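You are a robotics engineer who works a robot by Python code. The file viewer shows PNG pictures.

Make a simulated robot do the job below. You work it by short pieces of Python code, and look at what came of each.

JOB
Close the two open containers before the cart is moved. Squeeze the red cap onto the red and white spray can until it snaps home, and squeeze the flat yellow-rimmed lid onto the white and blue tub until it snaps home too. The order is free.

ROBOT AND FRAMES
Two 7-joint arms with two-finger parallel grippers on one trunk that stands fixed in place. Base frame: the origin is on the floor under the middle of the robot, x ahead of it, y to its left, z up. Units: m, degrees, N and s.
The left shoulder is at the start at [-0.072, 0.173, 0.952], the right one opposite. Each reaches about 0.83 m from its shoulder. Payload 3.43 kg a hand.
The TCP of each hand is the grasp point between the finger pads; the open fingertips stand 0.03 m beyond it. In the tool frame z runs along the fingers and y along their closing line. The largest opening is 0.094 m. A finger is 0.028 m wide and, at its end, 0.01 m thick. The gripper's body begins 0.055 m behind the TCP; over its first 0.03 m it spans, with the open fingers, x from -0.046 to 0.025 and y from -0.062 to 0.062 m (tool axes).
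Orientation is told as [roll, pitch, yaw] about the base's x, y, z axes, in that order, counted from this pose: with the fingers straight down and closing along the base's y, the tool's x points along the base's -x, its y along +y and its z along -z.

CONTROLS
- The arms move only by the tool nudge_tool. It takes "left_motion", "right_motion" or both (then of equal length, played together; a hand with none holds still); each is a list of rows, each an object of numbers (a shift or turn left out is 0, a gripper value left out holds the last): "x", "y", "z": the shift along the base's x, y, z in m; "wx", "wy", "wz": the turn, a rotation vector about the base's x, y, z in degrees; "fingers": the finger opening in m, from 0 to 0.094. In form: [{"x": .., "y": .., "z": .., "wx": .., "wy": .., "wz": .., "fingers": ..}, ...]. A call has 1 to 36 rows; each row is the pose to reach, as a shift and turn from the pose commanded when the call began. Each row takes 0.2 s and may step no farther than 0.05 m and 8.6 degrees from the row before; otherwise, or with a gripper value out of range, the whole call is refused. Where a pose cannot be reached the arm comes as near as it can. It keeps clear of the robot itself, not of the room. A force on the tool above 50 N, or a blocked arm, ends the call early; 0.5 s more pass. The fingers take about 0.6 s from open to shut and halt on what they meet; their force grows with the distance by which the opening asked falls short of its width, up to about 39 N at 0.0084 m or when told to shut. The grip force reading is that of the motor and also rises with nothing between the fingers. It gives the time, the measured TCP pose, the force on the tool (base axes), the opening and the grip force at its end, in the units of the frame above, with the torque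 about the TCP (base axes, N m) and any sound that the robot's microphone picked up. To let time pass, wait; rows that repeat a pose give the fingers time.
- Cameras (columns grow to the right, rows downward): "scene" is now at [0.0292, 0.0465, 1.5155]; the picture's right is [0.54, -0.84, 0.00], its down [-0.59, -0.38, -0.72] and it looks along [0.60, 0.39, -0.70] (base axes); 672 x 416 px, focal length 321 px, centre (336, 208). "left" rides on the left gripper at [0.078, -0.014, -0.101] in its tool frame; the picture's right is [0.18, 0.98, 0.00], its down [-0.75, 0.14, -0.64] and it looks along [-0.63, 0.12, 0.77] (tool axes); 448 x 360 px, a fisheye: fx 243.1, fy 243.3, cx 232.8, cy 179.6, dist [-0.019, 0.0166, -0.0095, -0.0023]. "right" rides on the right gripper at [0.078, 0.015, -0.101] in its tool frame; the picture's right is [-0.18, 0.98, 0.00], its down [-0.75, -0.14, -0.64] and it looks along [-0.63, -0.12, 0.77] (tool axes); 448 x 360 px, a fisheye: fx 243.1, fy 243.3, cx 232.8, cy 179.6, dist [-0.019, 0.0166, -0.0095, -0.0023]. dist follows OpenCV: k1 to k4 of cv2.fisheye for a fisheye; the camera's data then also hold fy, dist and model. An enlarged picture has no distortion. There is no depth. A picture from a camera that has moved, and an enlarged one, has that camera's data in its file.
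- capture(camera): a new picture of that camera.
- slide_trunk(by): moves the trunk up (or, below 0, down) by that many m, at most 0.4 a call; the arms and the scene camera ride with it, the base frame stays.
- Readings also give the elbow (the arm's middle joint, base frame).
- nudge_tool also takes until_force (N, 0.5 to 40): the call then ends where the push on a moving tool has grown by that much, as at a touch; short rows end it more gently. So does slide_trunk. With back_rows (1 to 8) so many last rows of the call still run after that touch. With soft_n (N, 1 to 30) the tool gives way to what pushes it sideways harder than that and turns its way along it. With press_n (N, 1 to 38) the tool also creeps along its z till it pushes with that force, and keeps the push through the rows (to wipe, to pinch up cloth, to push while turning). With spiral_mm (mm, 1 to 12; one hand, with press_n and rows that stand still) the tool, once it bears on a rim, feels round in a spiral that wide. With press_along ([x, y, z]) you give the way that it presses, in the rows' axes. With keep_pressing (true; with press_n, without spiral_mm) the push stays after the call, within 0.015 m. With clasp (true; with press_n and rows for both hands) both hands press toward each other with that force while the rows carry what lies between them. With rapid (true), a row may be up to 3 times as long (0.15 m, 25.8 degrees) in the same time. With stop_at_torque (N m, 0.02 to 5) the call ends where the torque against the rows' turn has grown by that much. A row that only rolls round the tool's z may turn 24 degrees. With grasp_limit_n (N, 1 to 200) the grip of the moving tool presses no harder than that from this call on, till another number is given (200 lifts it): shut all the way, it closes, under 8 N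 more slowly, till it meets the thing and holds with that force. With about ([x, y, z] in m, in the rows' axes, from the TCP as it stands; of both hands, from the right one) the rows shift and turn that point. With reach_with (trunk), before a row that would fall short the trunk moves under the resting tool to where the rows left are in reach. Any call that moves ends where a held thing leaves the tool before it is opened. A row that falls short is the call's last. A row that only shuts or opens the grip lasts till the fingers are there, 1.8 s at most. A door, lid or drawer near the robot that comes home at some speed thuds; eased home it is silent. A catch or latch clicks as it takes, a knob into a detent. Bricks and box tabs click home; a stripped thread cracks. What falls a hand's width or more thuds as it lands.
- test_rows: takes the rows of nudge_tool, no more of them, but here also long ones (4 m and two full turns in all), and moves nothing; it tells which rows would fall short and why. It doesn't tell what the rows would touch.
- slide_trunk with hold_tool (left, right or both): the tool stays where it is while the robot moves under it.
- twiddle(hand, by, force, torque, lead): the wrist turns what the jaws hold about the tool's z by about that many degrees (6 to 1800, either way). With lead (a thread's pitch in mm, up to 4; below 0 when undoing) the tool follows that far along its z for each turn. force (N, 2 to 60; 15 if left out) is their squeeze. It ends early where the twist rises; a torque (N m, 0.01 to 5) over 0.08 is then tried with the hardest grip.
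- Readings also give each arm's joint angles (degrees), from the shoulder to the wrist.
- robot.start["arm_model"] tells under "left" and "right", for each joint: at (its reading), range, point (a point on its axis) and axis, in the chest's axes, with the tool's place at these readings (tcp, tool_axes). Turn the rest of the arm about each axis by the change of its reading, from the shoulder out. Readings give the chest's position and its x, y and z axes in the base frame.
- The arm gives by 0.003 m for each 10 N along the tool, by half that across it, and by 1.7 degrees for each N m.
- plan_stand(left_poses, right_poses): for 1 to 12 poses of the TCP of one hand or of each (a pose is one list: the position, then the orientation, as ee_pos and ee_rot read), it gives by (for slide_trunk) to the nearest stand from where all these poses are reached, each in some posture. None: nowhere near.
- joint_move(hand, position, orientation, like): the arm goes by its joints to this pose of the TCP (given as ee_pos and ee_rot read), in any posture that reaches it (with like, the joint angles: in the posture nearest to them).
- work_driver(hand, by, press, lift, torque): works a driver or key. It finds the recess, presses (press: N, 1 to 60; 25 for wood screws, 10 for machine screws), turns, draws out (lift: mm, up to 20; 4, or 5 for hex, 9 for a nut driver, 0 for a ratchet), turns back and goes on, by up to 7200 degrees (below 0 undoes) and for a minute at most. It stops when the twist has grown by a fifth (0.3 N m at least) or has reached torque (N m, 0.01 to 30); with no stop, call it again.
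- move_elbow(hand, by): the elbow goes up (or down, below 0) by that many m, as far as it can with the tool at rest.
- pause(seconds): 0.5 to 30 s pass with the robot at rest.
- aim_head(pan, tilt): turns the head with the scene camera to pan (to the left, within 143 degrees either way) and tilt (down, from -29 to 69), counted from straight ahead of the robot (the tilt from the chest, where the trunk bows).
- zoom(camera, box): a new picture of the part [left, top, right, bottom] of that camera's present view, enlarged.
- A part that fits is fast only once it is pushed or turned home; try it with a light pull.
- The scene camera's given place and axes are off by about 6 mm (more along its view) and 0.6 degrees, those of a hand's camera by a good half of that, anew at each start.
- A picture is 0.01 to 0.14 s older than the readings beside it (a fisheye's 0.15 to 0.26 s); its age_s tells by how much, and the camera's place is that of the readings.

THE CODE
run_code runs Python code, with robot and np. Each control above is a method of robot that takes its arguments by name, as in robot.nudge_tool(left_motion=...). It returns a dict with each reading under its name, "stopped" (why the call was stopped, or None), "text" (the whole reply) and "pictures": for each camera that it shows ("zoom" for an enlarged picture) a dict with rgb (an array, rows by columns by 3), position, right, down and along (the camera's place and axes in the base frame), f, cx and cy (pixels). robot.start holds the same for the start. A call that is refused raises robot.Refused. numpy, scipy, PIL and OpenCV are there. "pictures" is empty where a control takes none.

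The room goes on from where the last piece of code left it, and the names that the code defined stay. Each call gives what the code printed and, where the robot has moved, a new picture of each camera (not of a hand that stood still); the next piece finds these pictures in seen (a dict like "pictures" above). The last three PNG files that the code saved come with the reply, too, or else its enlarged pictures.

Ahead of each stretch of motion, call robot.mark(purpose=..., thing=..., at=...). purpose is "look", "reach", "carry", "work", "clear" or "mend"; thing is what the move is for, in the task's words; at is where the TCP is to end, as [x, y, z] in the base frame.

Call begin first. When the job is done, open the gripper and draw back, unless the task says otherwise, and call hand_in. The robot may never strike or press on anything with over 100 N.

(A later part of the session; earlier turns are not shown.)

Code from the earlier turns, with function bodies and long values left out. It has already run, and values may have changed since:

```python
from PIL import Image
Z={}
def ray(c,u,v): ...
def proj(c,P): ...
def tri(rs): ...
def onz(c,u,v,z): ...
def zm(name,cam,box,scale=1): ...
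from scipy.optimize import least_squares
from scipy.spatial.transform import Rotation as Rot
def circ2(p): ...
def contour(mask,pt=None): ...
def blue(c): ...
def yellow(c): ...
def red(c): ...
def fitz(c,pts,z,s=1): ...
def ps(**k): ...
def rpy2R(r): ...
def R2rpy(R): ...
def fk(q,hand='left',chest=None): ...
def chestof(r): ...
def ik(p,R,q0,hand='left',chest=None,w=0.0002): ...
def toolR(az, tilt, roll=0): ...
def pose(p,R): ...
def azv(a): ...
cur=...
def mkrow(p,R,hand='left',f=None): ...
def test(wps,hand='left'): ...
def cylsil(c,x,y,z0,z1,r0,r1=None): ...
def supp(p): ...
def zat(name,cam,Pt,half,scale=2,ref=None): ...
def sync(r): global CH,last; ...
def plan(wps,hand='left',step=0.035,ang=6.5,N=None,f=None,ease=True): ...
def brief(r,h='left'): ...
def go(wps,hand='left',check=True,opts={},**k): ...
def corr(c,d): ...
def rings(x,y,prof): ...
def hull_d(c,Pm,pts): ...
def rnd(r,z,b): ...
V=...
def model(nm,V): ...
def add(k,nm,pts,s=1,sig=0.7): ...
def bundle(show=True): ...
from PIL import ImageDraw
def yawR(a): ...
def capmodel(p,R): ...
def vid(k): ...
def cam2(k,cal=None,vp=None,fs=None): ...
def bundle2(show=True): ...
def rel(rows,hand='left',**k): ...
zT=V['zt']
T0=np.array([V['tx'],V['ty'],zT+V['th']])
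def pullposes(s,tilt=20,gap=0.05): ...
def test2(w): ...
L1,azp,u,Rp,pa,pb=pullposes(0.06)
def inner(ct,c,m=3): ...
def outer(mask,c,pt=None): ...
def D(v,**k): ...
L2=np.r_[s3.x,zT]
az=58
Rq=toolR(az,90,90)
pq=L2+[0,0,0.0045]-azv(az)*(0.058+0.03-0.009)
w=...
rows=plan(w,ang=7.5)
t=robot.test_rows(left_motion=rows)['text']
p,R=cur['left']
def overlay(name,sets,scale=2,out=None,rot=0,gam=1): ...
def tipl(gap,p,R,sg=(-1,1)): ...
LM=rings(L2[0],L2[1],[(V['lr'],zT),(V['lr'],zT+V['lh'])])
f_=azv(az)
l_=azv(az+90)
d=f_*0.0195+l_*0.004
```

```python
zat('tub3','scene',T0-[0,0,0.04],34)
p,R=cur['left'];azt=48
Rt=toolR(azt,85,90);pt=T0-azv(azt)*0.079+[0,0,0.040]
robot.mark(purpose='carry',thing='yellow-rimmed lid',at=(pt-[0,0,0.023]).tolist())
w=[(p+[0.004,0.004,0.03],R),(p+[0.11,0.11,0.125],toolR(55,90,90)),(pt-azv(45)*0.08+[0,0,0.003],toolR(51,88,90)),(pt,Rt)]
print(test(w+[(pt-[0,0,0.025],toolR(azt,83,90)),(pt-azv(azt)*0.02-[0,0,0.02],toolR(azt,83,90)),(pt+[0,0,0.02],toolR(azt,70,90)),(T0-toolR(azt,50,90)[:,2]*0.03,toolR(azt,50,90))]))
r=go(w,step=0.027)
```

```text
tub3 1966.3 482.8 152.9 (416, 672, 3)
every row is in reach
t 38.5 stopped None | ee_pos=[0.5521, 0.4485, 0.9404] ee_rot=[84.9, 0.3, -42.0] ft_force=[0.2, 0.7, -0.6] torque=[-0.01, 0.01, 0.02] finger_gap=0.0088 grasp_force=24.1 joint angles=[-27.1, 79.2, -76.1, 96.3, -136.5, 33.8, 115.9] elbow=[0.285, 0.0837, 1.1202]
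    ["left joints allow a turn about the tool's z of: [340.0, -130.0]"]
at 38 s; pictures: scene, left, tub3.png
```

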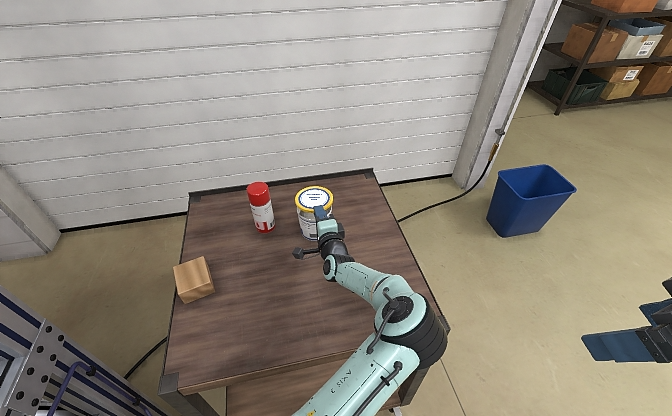

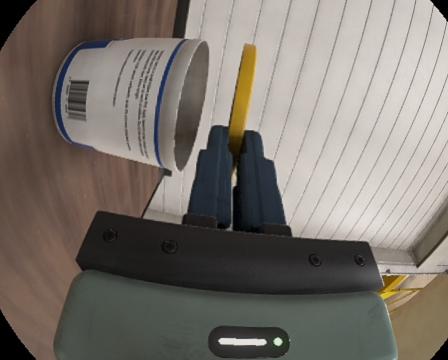

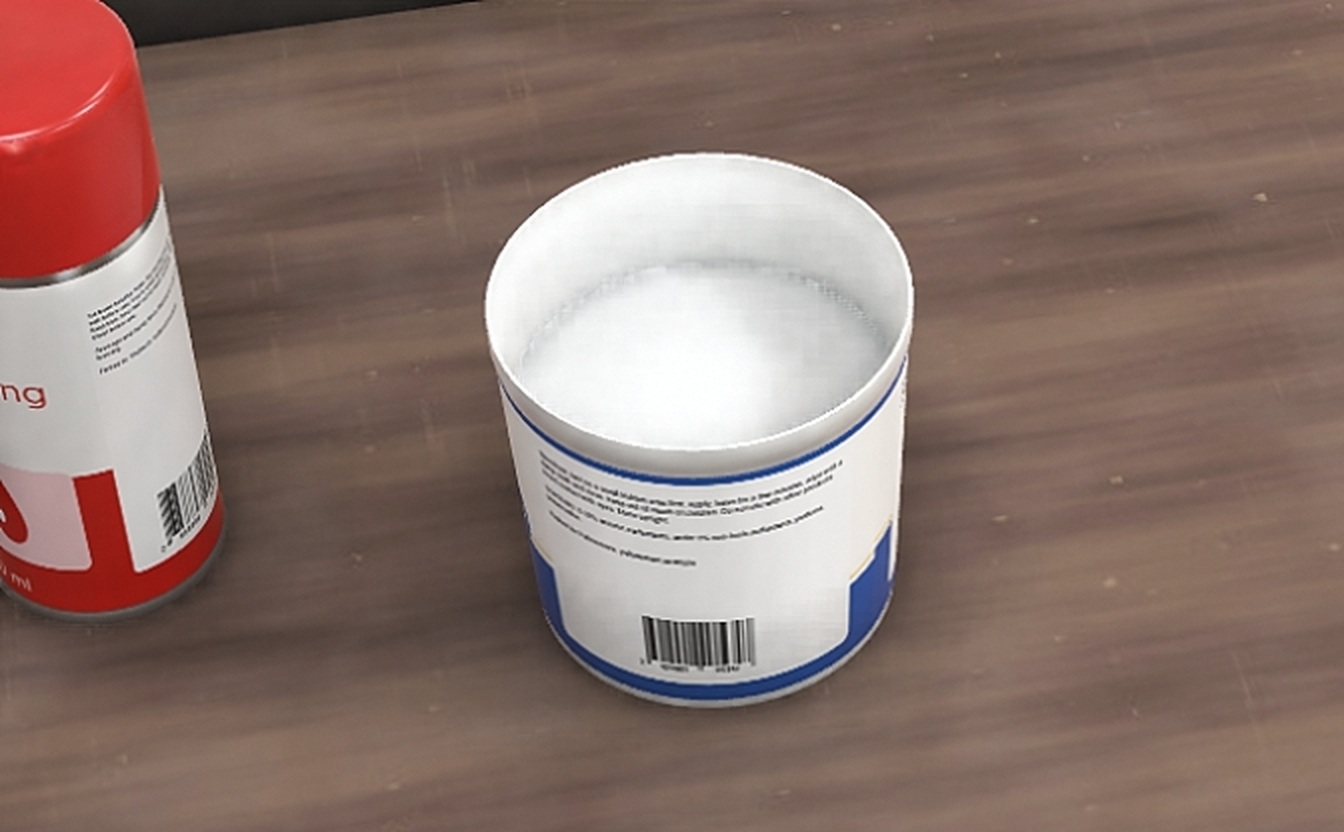

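```python
zat('lid7','scene',T0+[0,0,0.01],30)
zm('L11','left',[135,30,295,190],2)['cam']='left'
zm('R3','right',[282,145,332,195],2)['cam']='right'
```

```text
lid7 2228.5 509.3 214.9 (416, 672, 3)
L11 553.0 278.0 422.6 (448, 448, 3)
R3 1671.2 -313.4 294.8 (448, 448, 3)
at 38 s; pictures: lid7.png, L11.png, R3.png
```

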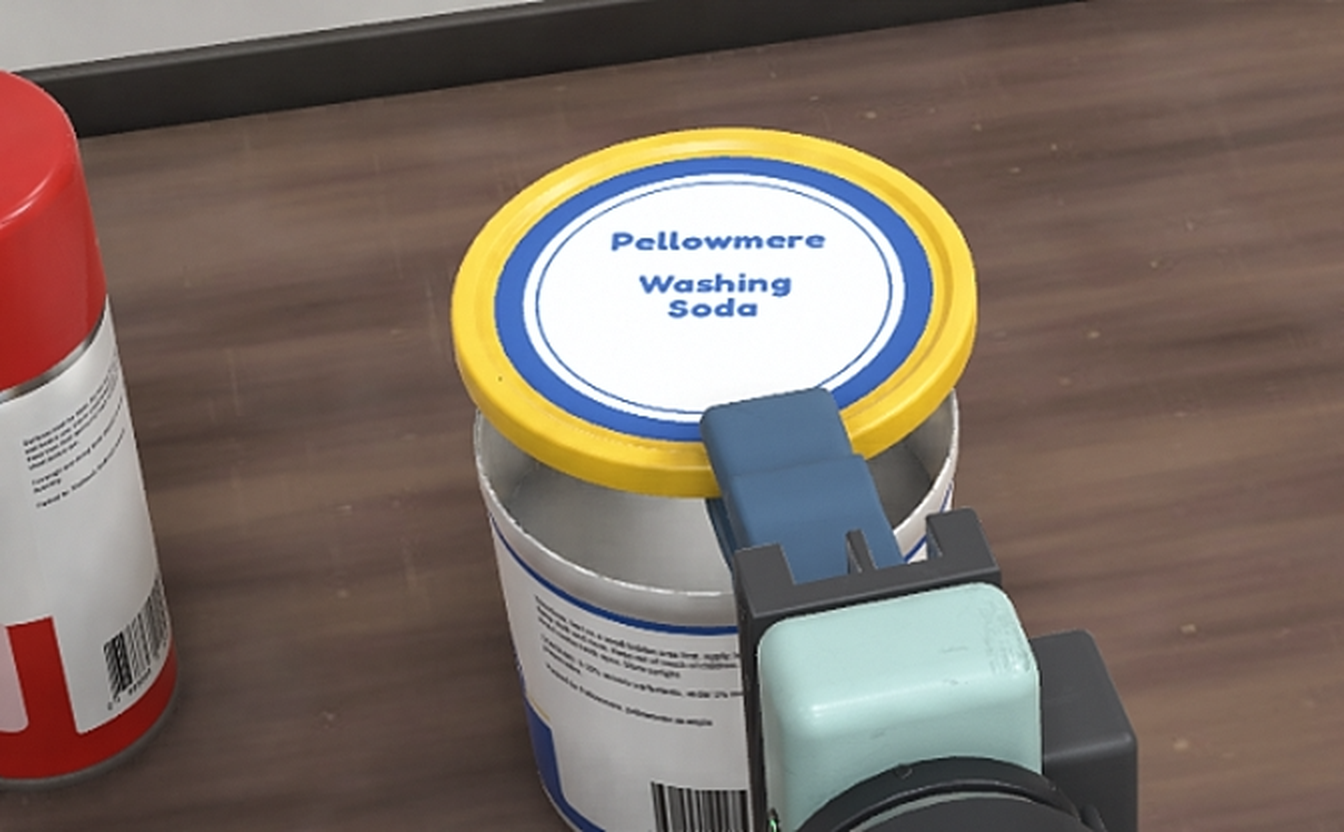

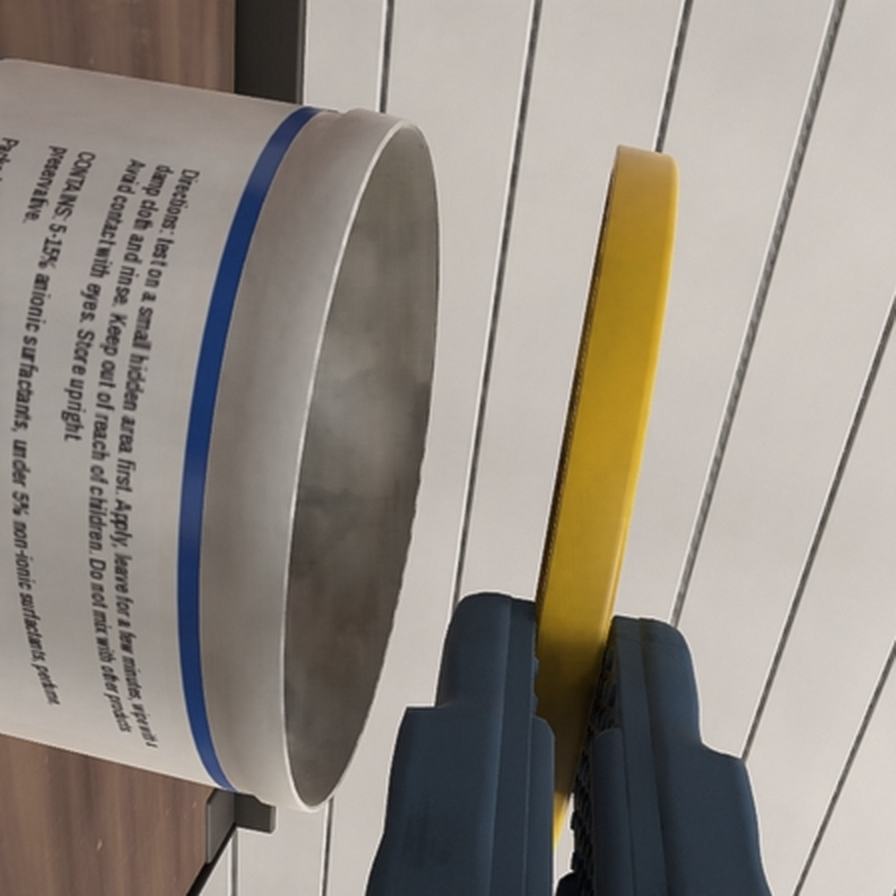

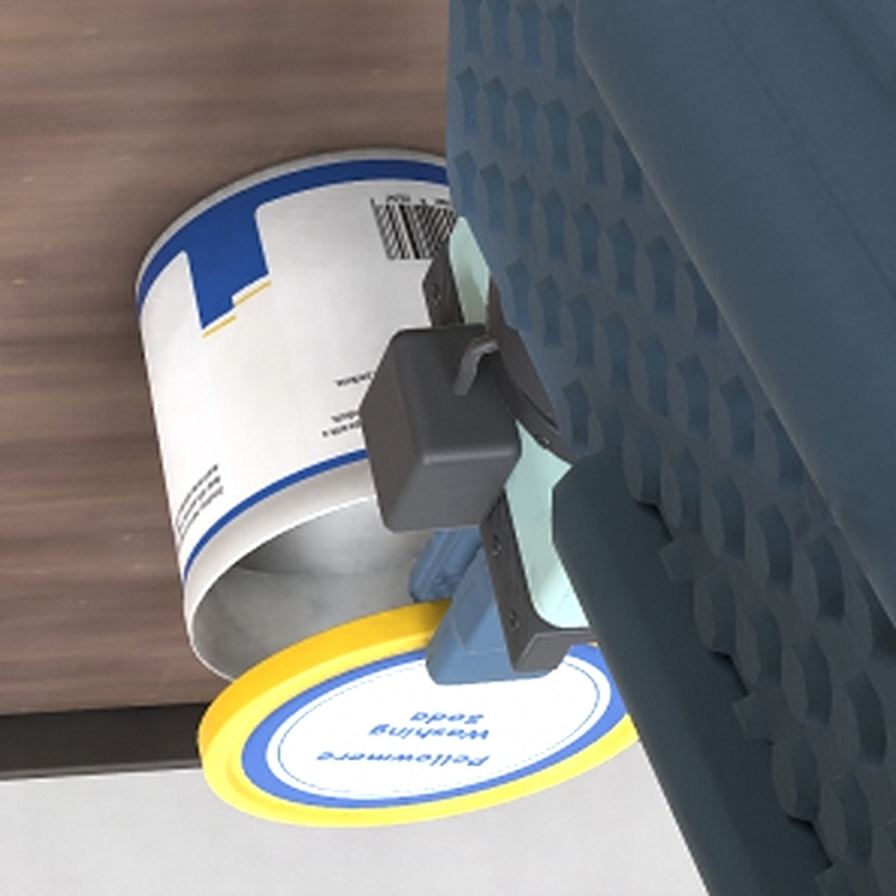

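```python
def anchor(name,pts,free_z=True):
    c=cam2(name);pts=np.array(pts)/2
    s=least_squares(lambda v:np.r_[hull_d(c,rings(v[0],v[1],[(V['tr'],v[2])]),pts),(v[2]-T0[2])/(1 if free_z else 1e-4)],T0,x_scale=0.01,loss='soft_l1')
    print(name,'tub',s.x,np.std(s.fun));c['position']=c['position']+T0-s.x;return c
cS=anchor('lid7',[(474,425),(478,465),(500,512),(550,557),(620,585),(700,594),(915,513),(945,470),(959,420),(956,395)],False)
cL=anchor('L11',[(405,121),(425,140),(438,200),(440,280),(433,400),(415,520),(392,630),(362,730),(335,790),(312,811),(293,795),(282,740),(281,650),(289,530),(308,390),(332,275),(362,180),(385,136)])
cR=anchor('R3',[(186,632),(195,658),(220,677),(200,597),(250,553),(310,526),(370,512)],False)
f_=azv(azt);l_=azv(azt+90)
def lidpose(v): return T0+f_*v[0]+l_*v[1]+[0,0,v[2]],Rot.from_rotvec(l_*v[3]+f_*v[4]).as_matrix()
LS=rings(0,0,[(V['lr'],0)]+rnd(V['lr'],V['lh'],0.0012));LB=rings(0,0,[(V['br'],V['bh'])])
def fitlid(ob,v0=[0,0,0.028,0.08,0]):
    def f(v):
        o,Rl=lidpose(v);return np.concatenate([hull_d(c,M@Rl.T+o,pts) for c,M,pts in ob])
    s=least_squares(f,v0,x_scale=0.01,loss='cauchy');v=s.x
    print('fwd,left,up mm',v[:3]*1000,'pitch down, roll deg',np.degrees(v[3:]),np.median(abs(s.fun)));return v
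def sub(p,k=40): return p[np.linspace(0,len(p)-1,k).astype(int)]
lidL=np.array([(618,147),(645,148),(668,156),(677,190),(672,260),(655,390),(635,510),(615,605),(608,190),(590,290),(565,440),(543,580),(556,845),(565,815)])/2
ob=[(cS,LS,sub(outer(yellow(cS),cS))),(cS,LB,sub(outer(blue(cS)&(cS['rgb'][...,2]>150),cS))),(cL,LS,np.repeat(lidL,3,0)),(cR,LS,sub(outer(yellow(cR),cR),20))]
v=fitlid(ob);fitlid(ob[:3])
p,R=cur['left'];o,Rl=lidpose(v);print('lid in tool',R.T@(o-p),'cam in tool',R.T@(cL['position']-p))
```

```text
lid7 tub [0.6065 0.5086 0.9016] 0.548512287192909
L11 tub [0.6056 0.506  0.9004] 0.7821682180373686
R3 tub [0.6146 0.5169 0.9016] 1.3463610329340634
fwd,left,up mm [-0.0905 -1.4935 30.6863] pitch down, roll deg [ 2.1886 -0.0226] 0.5637692913443306
fwd,left,up mm [-0.0874 -1.4881 30.7608] pitch down, roll deg [ 2.1342 -0.0764] 0.5103214046141034
lid in tool [-0.002  -0.0009  0.0811] cam in tool [ 0.0794 -0.0138 -0.0988]
at 38 s; pictures: none, as the robot has not moved
```

```python
ab=o-Rl@f_*0.058-p
def DW(v,w,**k): return dict(x=v[0],y=v[1],z=v[2],wx=w[0],wy=w[1],wz=w[2],**k)
h=f_*0.0018+l_*0.0015
r=rel([DW(h*a_+[0,0,z_],l_*4.7*b_) for a_,b_,z_ in ((.5,.25,-.004),(1,.6,-.009),(1,.9,-.014),(1,1,-.018),(1,1,-.0205),(1,1,-.0215))],about=ab.tolist(),until_force=3)
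zat('lid8','scene',T0+[0,0,0.01],30)
zm('L12','left',[150,30,310,190],2)['cam']='left'
zm('R4','right',[282,145,332,195],2)['cam']='right'
```

```text
t 40.0 stopped None | ee_pos=[0.553, 0.451, 0.9213] ee_rot=[80.4, 0.1, -42.0] ft_force=[0.0, 1.2, 0.5] torque=[-0.01, -0.01, -0.02] finger_gap=0.0088 grasp_force=24.1 joint angles=[-25.4, 77.3, -73.6, 95.1, -139.4, 31.3, 115.8] elbow=[0.2839, 0.0955, 1.1287]
    ["left joints allow a turn about the tool's z of: [330.0, -140.0]"]
lid8 2228.5 509.3 214.9 (416, 672, 3)
L12 560.8 232.4 421.2 (448, 448, 3)
R4 1671.2 -313.4 294.8 (448, 448, 3)
at 40 s; pictures: scene, left, lid8.png, L12.png, R4.png
```

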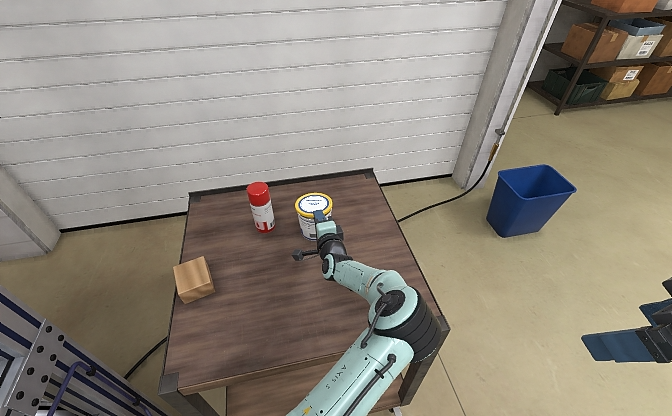

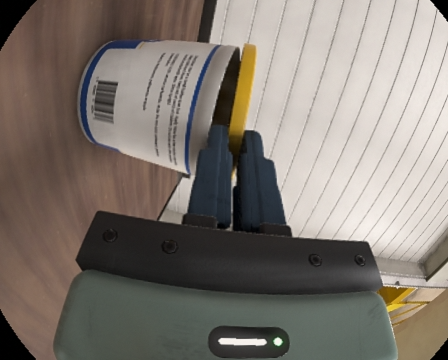

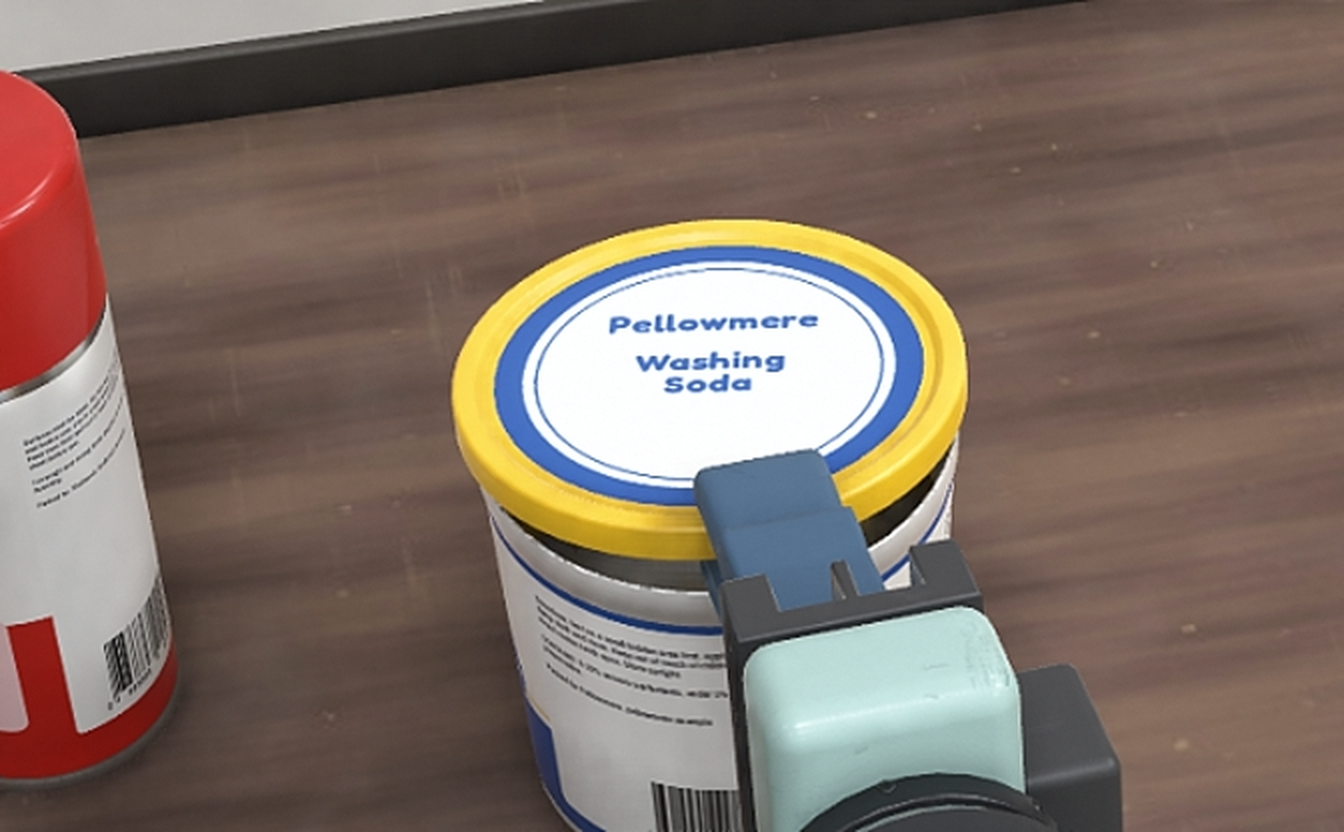

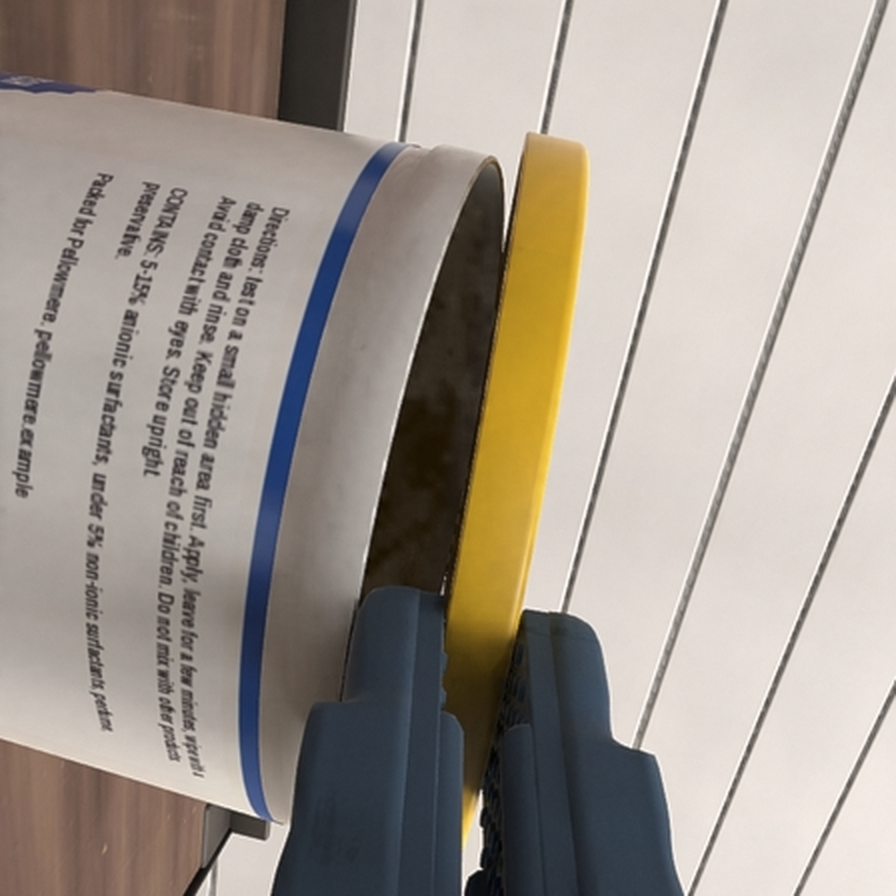

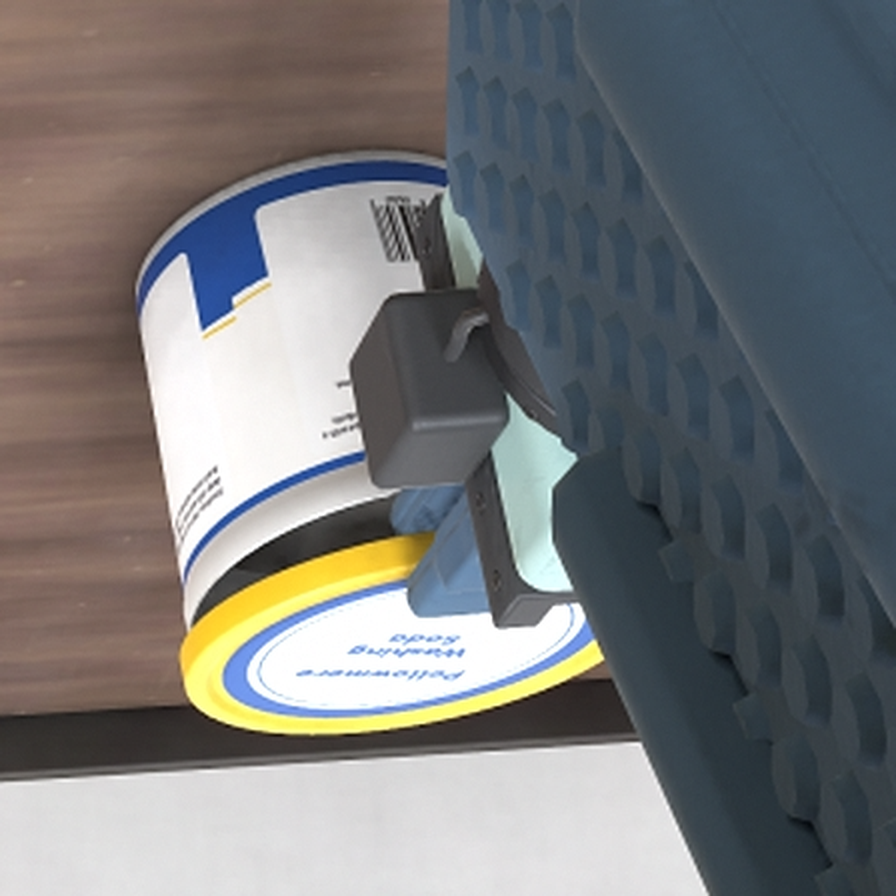

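```python
def reuse(c,name):
    o=dict(c);o['rgb']=Z[name]['rgb'];return o
cS=reuse(cS,'lid8');cR=reuse(cR,'R4')
c=cam2('L12')
rim=np.array([(486,156),(498,163),(505,200),(503,250),(470,177),(448,228),(420,305),(395,400),(372,520),(360,595)])/2
blu=np.array([(407,146),(385,172),(358,230),(328,320),(298,435),(275,560),(259,680),(258,765),(268,810)])/2
# blue band's top edge: calibrate on the previous view
blu0=np.array([(320,110),(298,138),(268,195),(238,280),(210,420),(197,550),(197,660),(212,745),(232,787)])/2
sb=least_squares(lambda v:hull_d(cL,rings(T0[0],T0[1],[(v[0],T0[2]+v[1])]),blu0),[0.0545,-0.012],x_scale=0.01);print(sb.x,np.std(sb.fun));BB=sb.x
def anchorL(name,rim,blu):
    c=cam2(name)
    s=least_squares(lambda v:np.r_[hull_d(c,rings(v[0],v[1],[(V['tr'],v[2])]),rim) if len(rim) else [],hull_d(c,rings(v[0],v[1],[(BB[0],v[2]+BB[1])]),blu)],T0,x_scale=0.01,loss='soft_l1')
    print(name,s.x,np.std(s.fun));c['position']=c['position']+T0-s.x;return c
cL2=anchorL('L12',rim,blu)
lidL=np.array([(528,134),(555,135),(580,143),(590,175),(586,250),(570,370),(548,490),(524,605),(519,180),(500,280),(472,430),(447,580),(465,845),(474,815)])/2
ob=[(cS,LS,sub(outer(yellow(cS),cS))),(cS,LB,sub(outer(blue(cS)&(cS['rgb'][...,2]>150),cS))),(cL2,LS,np.repeat(lidL,3,0)),(cR,LS,sub(outer(yellow(cR),cR),20))]
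v=fitlid(ob);fitlid(ob[:3])
print('far edge',(v[2]-0.058*np.sin(v[3]))*1000,'near',(v[2]+0.058*np.sin(v[3]))*1000)
```

```text
[ 0.0539 -0.0114] 1.0815881613971527
L12 [0.6065 0.5066 0.9008] 1.0461285392752628
fwd,left,up mm [1.7221 0.2843 5.4143] pitch down, roll deg [ 6.6134 -0.1657] 0.4553087241443148
fwd,left,up mm [1.7382 0.3358 5.4712] pitch down, roll deg [ 6.5966 -0.2244] 0.5303924430799043
far edge -1.2655114445898428 near 12.094136694193125
at 40 s; pictures: none, as the robot has not moved
```

```python
robot.mark(purpose='clear',thing='yellow-rimmed lid',at=(cur['left'][0]-f_*0.022).tolist())
r=rel([D(-f_*0.0003+[0,0,0.0003],fingers=0.013)])
zat('lid9','scene',T0+[0,0,0.01],30)
zm('L13','left',[150,30,310,190],2)['cam']='left'
```

```text
t 40.6 stopped None | ee_pos=[0.5532, 0.452, 0.9237] ee_rot=[80.7, 0.3, -42.0] ft_force=[0.0, 0.0, 2.0] torque=[0.08, -0.03, 0.02] finger_gap=0.0124 grasp_force=0.1 joint angles=[-25.4, 77.3, -73.7, 95.1, -139.3, 31.5, 115.8] elbow=[0.2839, 0.0955, 1.1287]
    ["left joints allow a turn about the tool's z of: [330.0, -140.0]"]
lid9 2228.5 509.3 214.9 (416, 672, 3)
L13 560.8 232.4 421.2 (448, 448, 3)
at 41 s; pictures: scene, left, lid9.png, L13.png
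```

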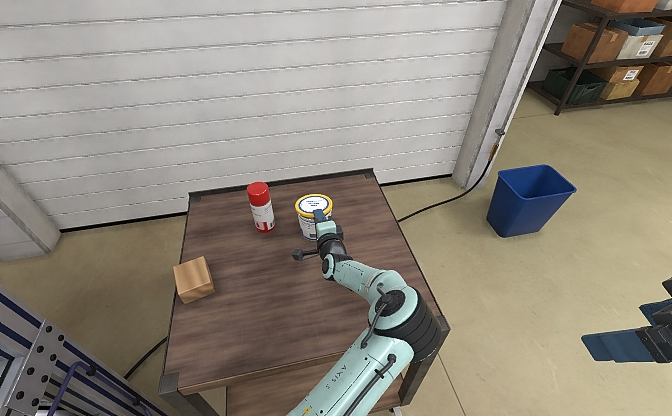

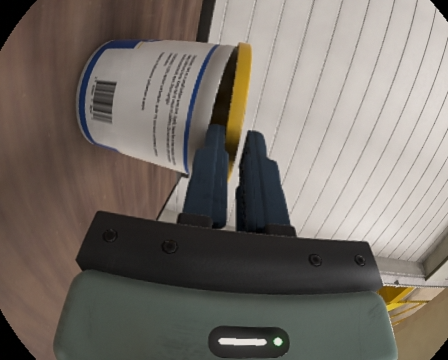

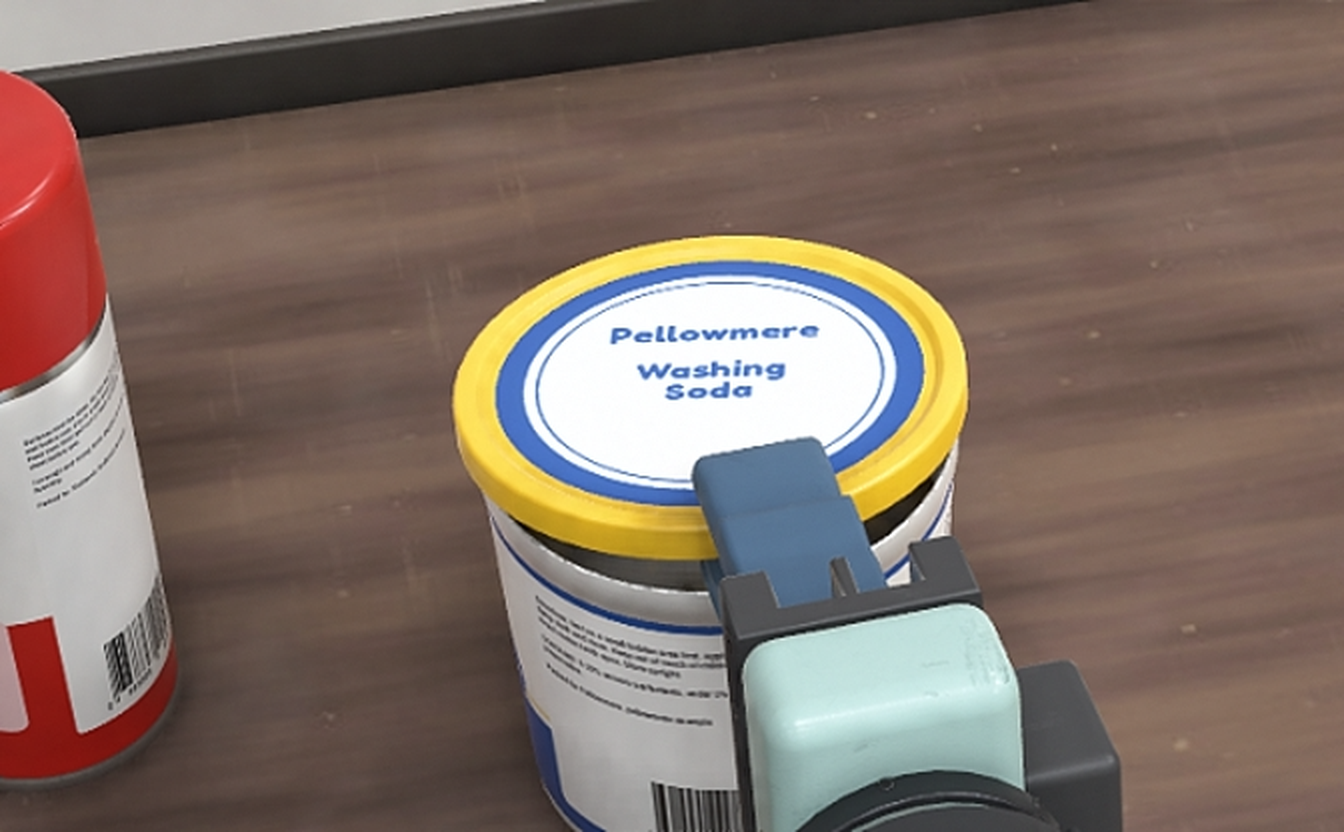

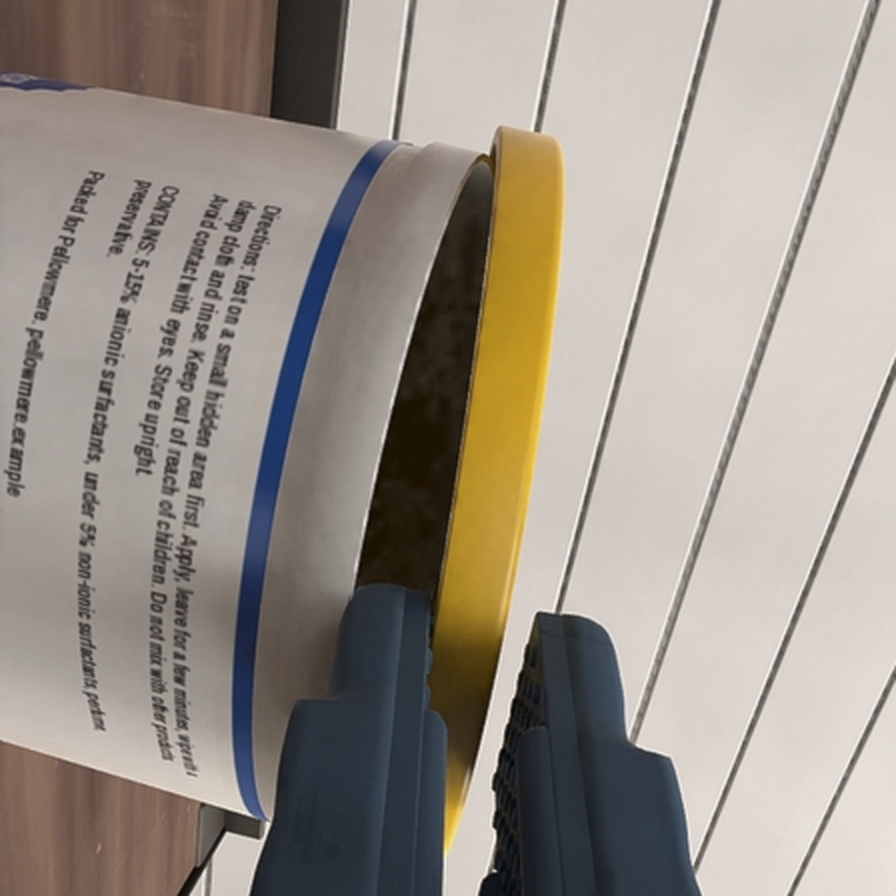

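```python
r=rel([D(-f_*d_+[0,0,z_]) for d_,z_ in ((0.001,0.001),(0.003,0.0014),(0.006,0.0016),(0.009,0.0016),(0.013,0.0016),(0.018,0.002))])
zat('lid10','scene',T0+[0,0,0.01],30)
zm('L14','left',[150,20,310,180],2)['cam']='left'
zm('R5','right',[282,145,332,195],2)['cam']='right'
```

```text
t 42.5 stopped None | ee_pos=[0.541, 0.4372, 0.9232] ee_rot=[80.1, 0.3, -41.9] ft_force=[-0.2, -0.3, 0.2] torque=[-0.02, -0.04, 0.01] finger_gap=0.0124 grasp_force=0.0 joint angles=[-28.4, 77.1, -73.9, 99.1, -139.6, 32.2, 116.7] elbow=[0.2762, 0.0817, 1.1333]
    ["left joints allow a turn about the tool's z of: [330.0, -140.0]"]
lid10 2228.5 509.3 221.9 (416, 672, 3)
L14 546.8 232.4 446.9 (448, 448, 3)
R5 1671.2 -313.4 294.8 (448, 448, 3)
at 42 s; pictures: scene, left, lid10.png, L14.png, R5.png
```

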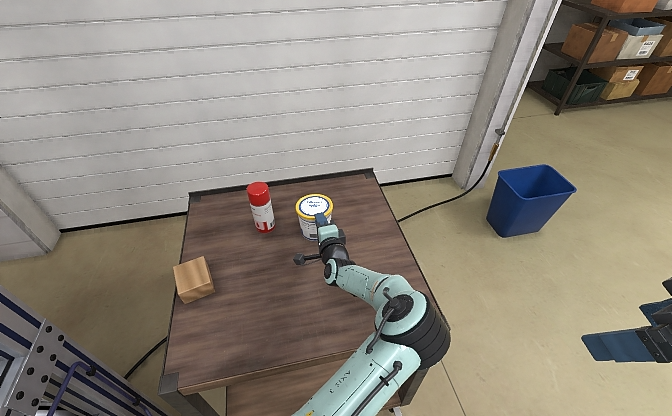

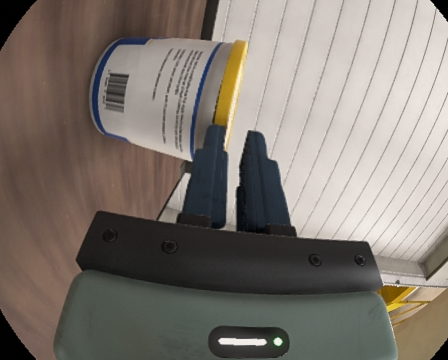

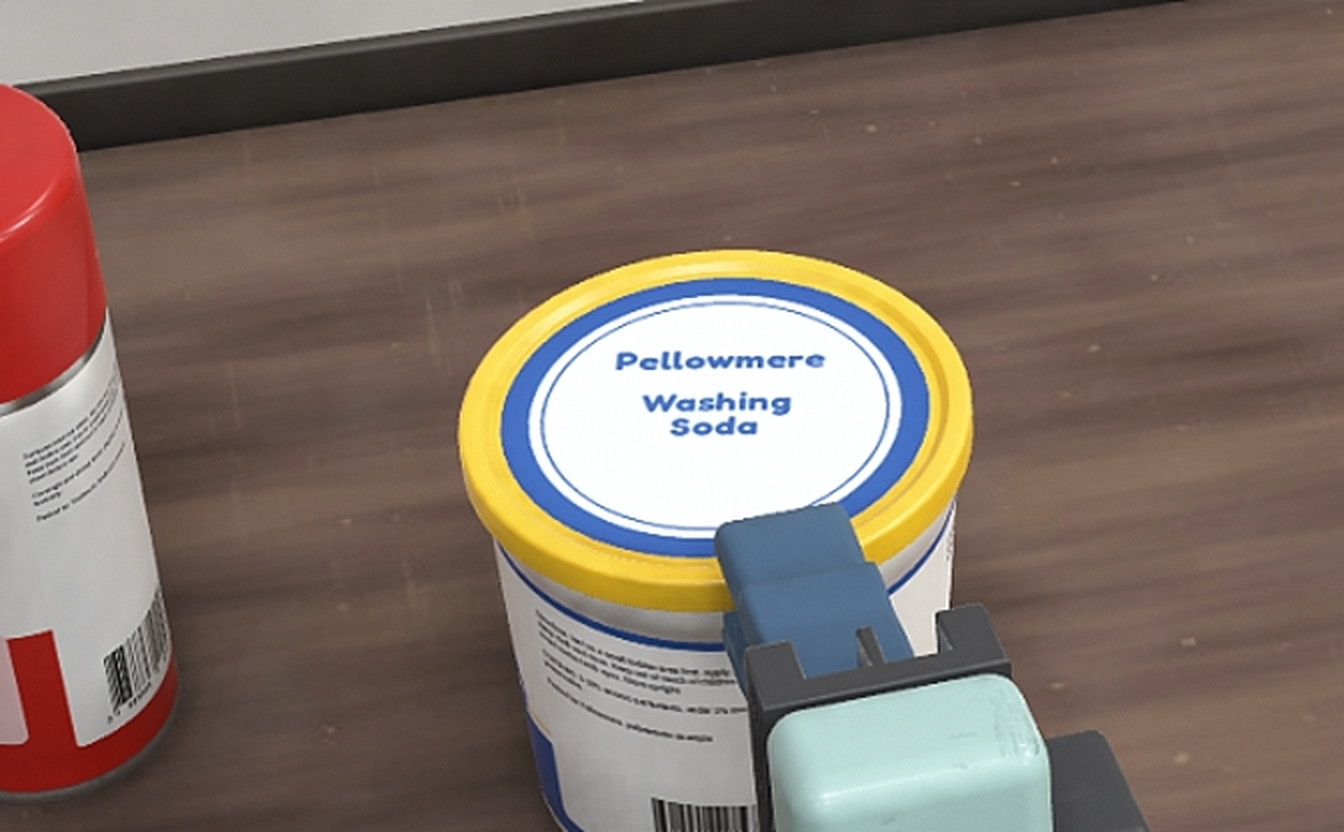

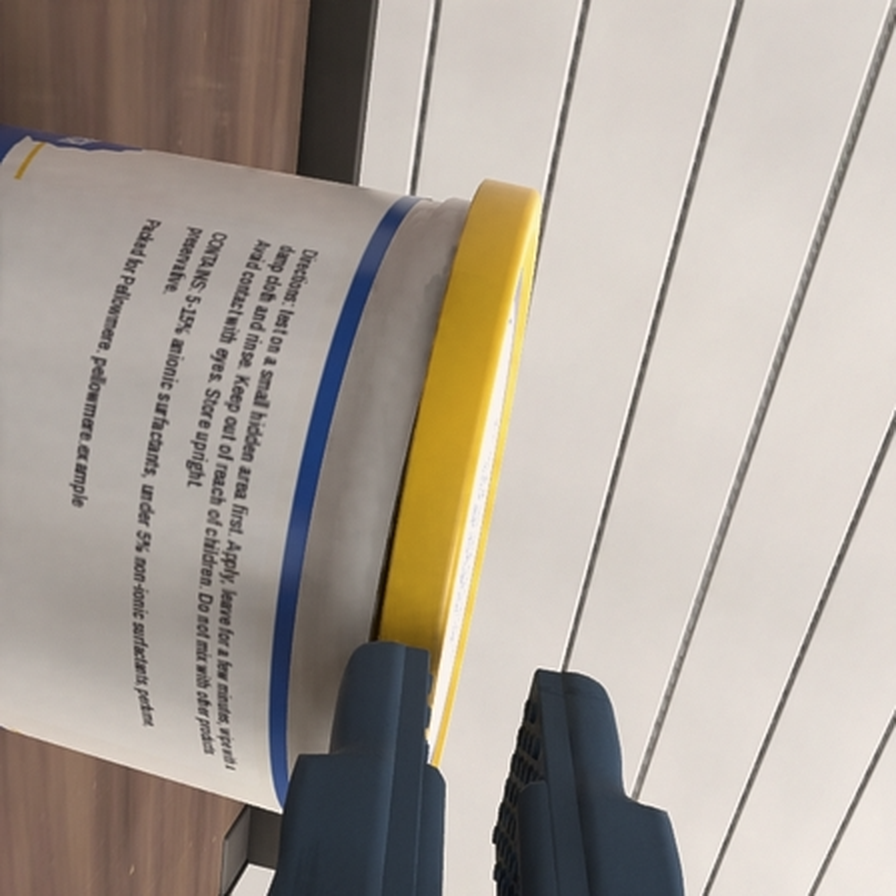

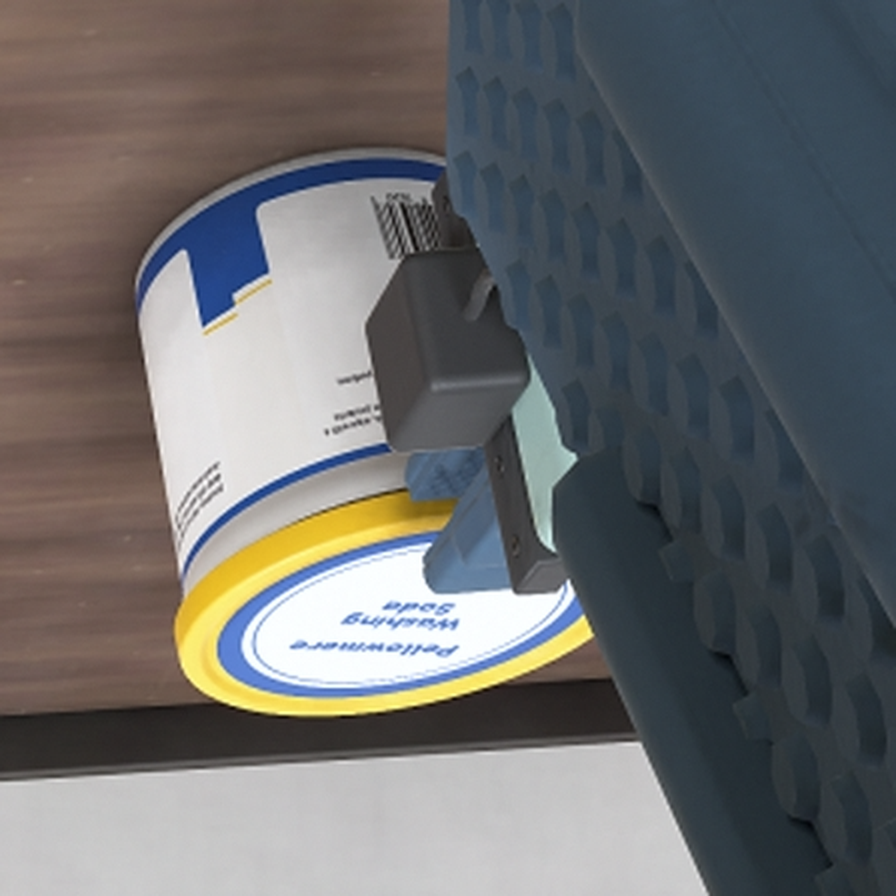

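```python
blu=np.array([(420,198),(398,222),(372,275),(342,360),(316,470),(298,580),(287,690),(287,770)])/2
cL3=anchorL('L14',[],blu)
cS=cam2('lid10')
def bandfit(name,pts):
    c=cam2(name);s=least_squares(lambda v:hull_d(c,rings(v[0],v[1],[(BB[0],T0[2]+BB[1])]),np.array(pts)/2),T0[:2],x_scale=0.01);print(name,s.x,np.std(s.fun));return s.x
def bandpts(name,cols,r0,r1):
    m=blue(Z[name]);o=[]
    for cc in cols:
        rr_=np.where(m[r0(cc):r1,cc])[0]
        if len(rr_): o.append((2*(cc+.5),2*(r0(cc)+rr_.mean()+.5)))
    return o
print(bandpts('lid9',range(255,350,15),lambda c:262,330));print(bandpts('lid10',range(255,350,15),lambda c:272+(c-255)//5,335))
lidL=np.array([(486,180),(515,184),(536,192),(540,215),(528,320),(505,460),(475,610),(445,750),(466,220),(438,320),(408,470),(383,620)])/2
ob=[(cS,LS,sub(outer(yellow(cS),cS))),(cS,LB,sub(outer(blue(cS)&(cS['rgb'][...,2]>150),cS))),(cL3,LS,np.repeat(lidL,3,0)),(reuse(cR,'R5'),LS,sub(outer(yellow(Z['R5']),cR),20))]
v=fitlid(ob);fitlid(ob[:3])
print('far edge',(v[2]-0.058*np.sin(v[3]))*1000,'near',(v[2]+0.058*np.sin(v[3]))*1000)
zm('L15','left',[195,30,265,100],2)['cam']='left';zm('L16','left',[180,80,250,150],2)['cam']='left'
```

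```text
L14 [0.609  0.5079 0.8994] 0.4501172470111594
[(541.0, np.float64(580.0)), (571.0, np.float64(600.0)), (601.0, np.float64(612.0)), (631.0, np.float64(622.0)), (661.0, np.float64(628.0)), (691.0, np.float64(630.0))]
[(541.0, np.float64(595.0)), (571.0, np.float64(614.0)), (601.0, np.float64(628.0)), (631.0, np.float64(638.0)), (661.0, np.float64(644.0)), (691.0, np.float64(647.0))]
fwd,left,up mm [-11.7457   2.3721  10.3494] pitch down, roll deg [ 5.1556 -1.0369] 1.8662401138128786
fwd,left,up mm [-11.7593   2.4335  10.3808] pitch down, roll deg [ 5.1448 -1.0336] 1.1483727659927894
far edge 5.137512001118428 near 15.561344038632376
L15 1183.5 240.1 850.3 (448, 448, 3)
L16 1395.1 335.2 618.5 (448, 448, 3)
at 42 s; pictures: L15.png, L16.png
```

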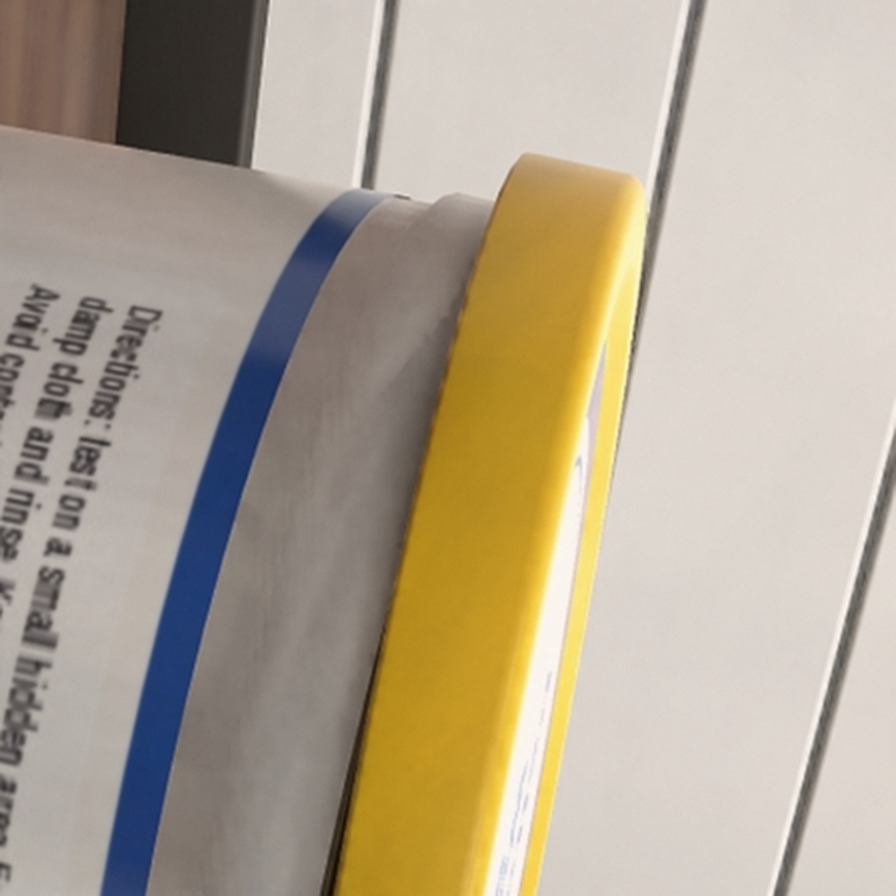

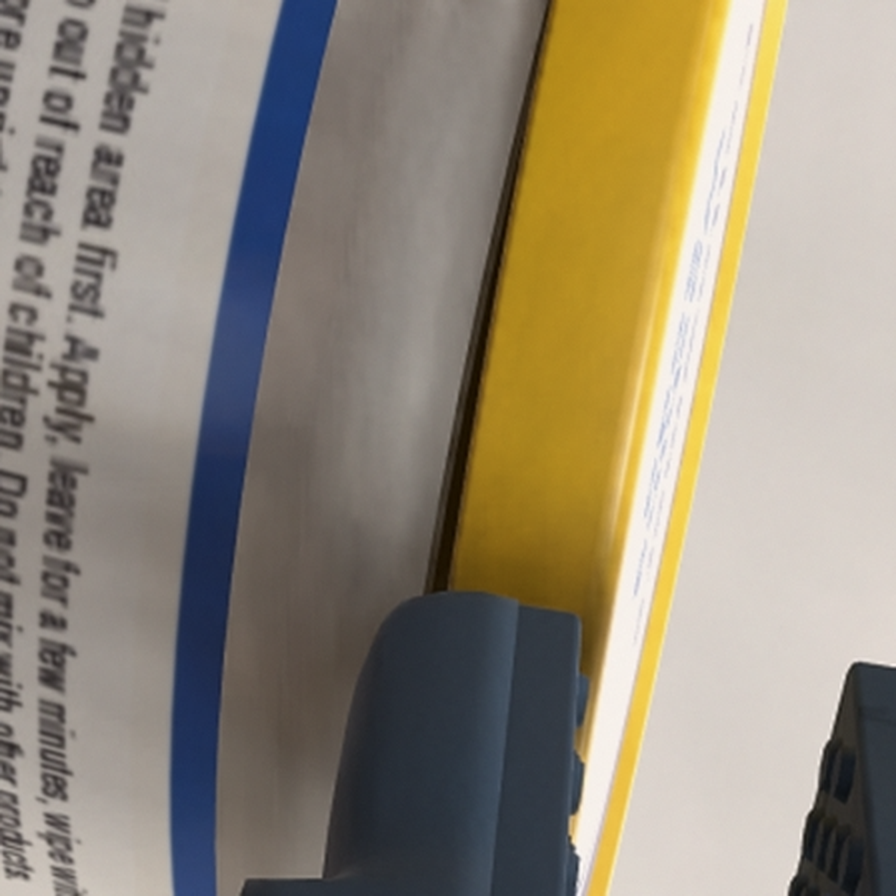

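```python
v0=[0,0,-0.002,0.05,0]
b9=bandfit('lid9',bandpts('lid9',range(262,350,8),lambda c:262,330));b10=bandfit('lid10',bandpts('lid10',range(262,350,8),lambda c:272+(c-255)//5,335))
sh=np.r_[b10-b9,0];print('tub shift',sh@f_,sh@l_)
cS=cam2('lid10');cS['position']=cS['position']-sh+[0,-0.0003,0]
rim=np.array([(406,470),(394,530),(383,590),(373,640)])/2
side=np.array([(420,198),(398,222),(372,275),(342,360),(316,470),(298,580),(287,690),(287,770)])/2
cL3=anchorL('L14',rim,side)
cR5=reuse(cR,'R5');cR5['position']=cR5['position']-sh
ob=[(cS,LS,sub(outer(yellow(cS),cS))),(cS,LB,sub(outer(blue(cS)&(cS['rgb'][...,2]>150),cS))),(cL3,LS,np.repeat(lidL,3,0)),(cR5,LS,sub(outer(yellow(Z['R5']),cR),20))]
v=fitlid(ob,v0);fitlid(ob[:3],v0)
print('far edge',(v[2]-0.058*np.sin(v[3]))*1000,'near',(v[2]+0.058*np.sin(v[3]))*1000)
```

```text
lid9 [0.6055 0.5074] 0.08816069776003395
lid10 [0.6051 0.5069] 0.2011256291124164
tub shift -0.0006397972156285981 -0.00014322984029445151
L14 [0.6014 0.5026 0.9018] 1.0805172425718426
fwd,left,up mm [ 1.2757 -0.527  -2.1841] pitch down, roll deg [ 3.6064 -0.7327] 0.6033078714700082
fwd,left,up mm [ 1.0947 -0.5008 -1.9258] pitch down, roll deg [ 3.4969 -0.9373] 0.5463501494248533
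far edge -5.832341028802712 near 1.464216177353077
at 42 s; pictures: none, as the robot has not moved
```

```python
p,R=cur['left']
Rs=toolR(azt,47,90);tipT=np.array([0,-0.0085,0.028])
# in this posture the arm's readings put the tub about 1 mm nearer
Tc=T0+sh+[-0.001,-0.001,0]
ps_=Tc+[0,0,0.006]-Rs@tipT
robot.mark(purpose='reach',thing='yellow-rimmed lid',at=ps_.tolist())
rows=plan([(p+f_*0.004+[0,0,0.025],toolR(azt,72,90)),(ps_-f_*0.02+[0,0,0.018],toolR(azt,53,90)),(ps_+[0,0,0.008],Rs)],step=0.022,f=0.0)
t=robot.test_rows(left_motion=rows)['text'];print(len(rows),t,ps_)
if 'every row' in t:
    r=robot.nudge_tool(left_motion=rows);sync(r);brief(r)
    r=rel([dict(z=-0.002*i) for i in range(1,9)],until_force=2.0)
    zat('lid11','scene',T0+[0,0,0.01],30)
    zm('L17','left',[140,50,320,230],2)['cam']='left'
```

```text
7 every row is in reach [0.5954 0.4958 0.9329]
t 44.4 stopped None | ee_pos=[0.5955, 0.4985, 0.9397] ee_rot=[47.1, 0.1, -41.8] ft_force=[0.0, 0.2, 0.4] torque=[-0.01, -0.03, 0.02] finger_gap=0.0 grasp_force=0.0 joint angles=[-10.4, 62.0, -68.2, 64.6, -142.7, -20.1, 98.7] elbow=[0.2763, 0.2014, 1.1705]
    ["left joints allow a turn about the tool's z of: [280.0, -90.0]"]
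t 45.8 stopped stopped in row 5 (left hand): the force on the tool changed by as much as was asked; the commanded pose now lies on the row's line, as far along as the tool got | ee_pos=[0.5955, 0.4968, 0.9369] ee_rot=[47.2, 0.0, -41.9] ft_force=[0.5, 1.5, 1.6] torque=[-0.02, -0.03, 0.01] finger_gap=0.0 grasp_force=0.0 joint angles=[-10.5, 62.2, -68.0, 65.0, -142.3, -19.5, 98.4] elbow=[0.2763, 0.2014, 1.1705]
    ["left joints allow a turn about the tool's z of: [280.0, -90.0]", "stopped in row 5 (left hand): the force on the tool changed by as much as was asked; the commanded pose now lies on the row's line, as far along as the tool got"]
lid11 2228.5 509.3 214.9 (416, 672, 3)
L17 513.2 231.6 328.4 (448, 448, 3)
at 46 s; pictures: scene, left, lid11.png, L17.png
```

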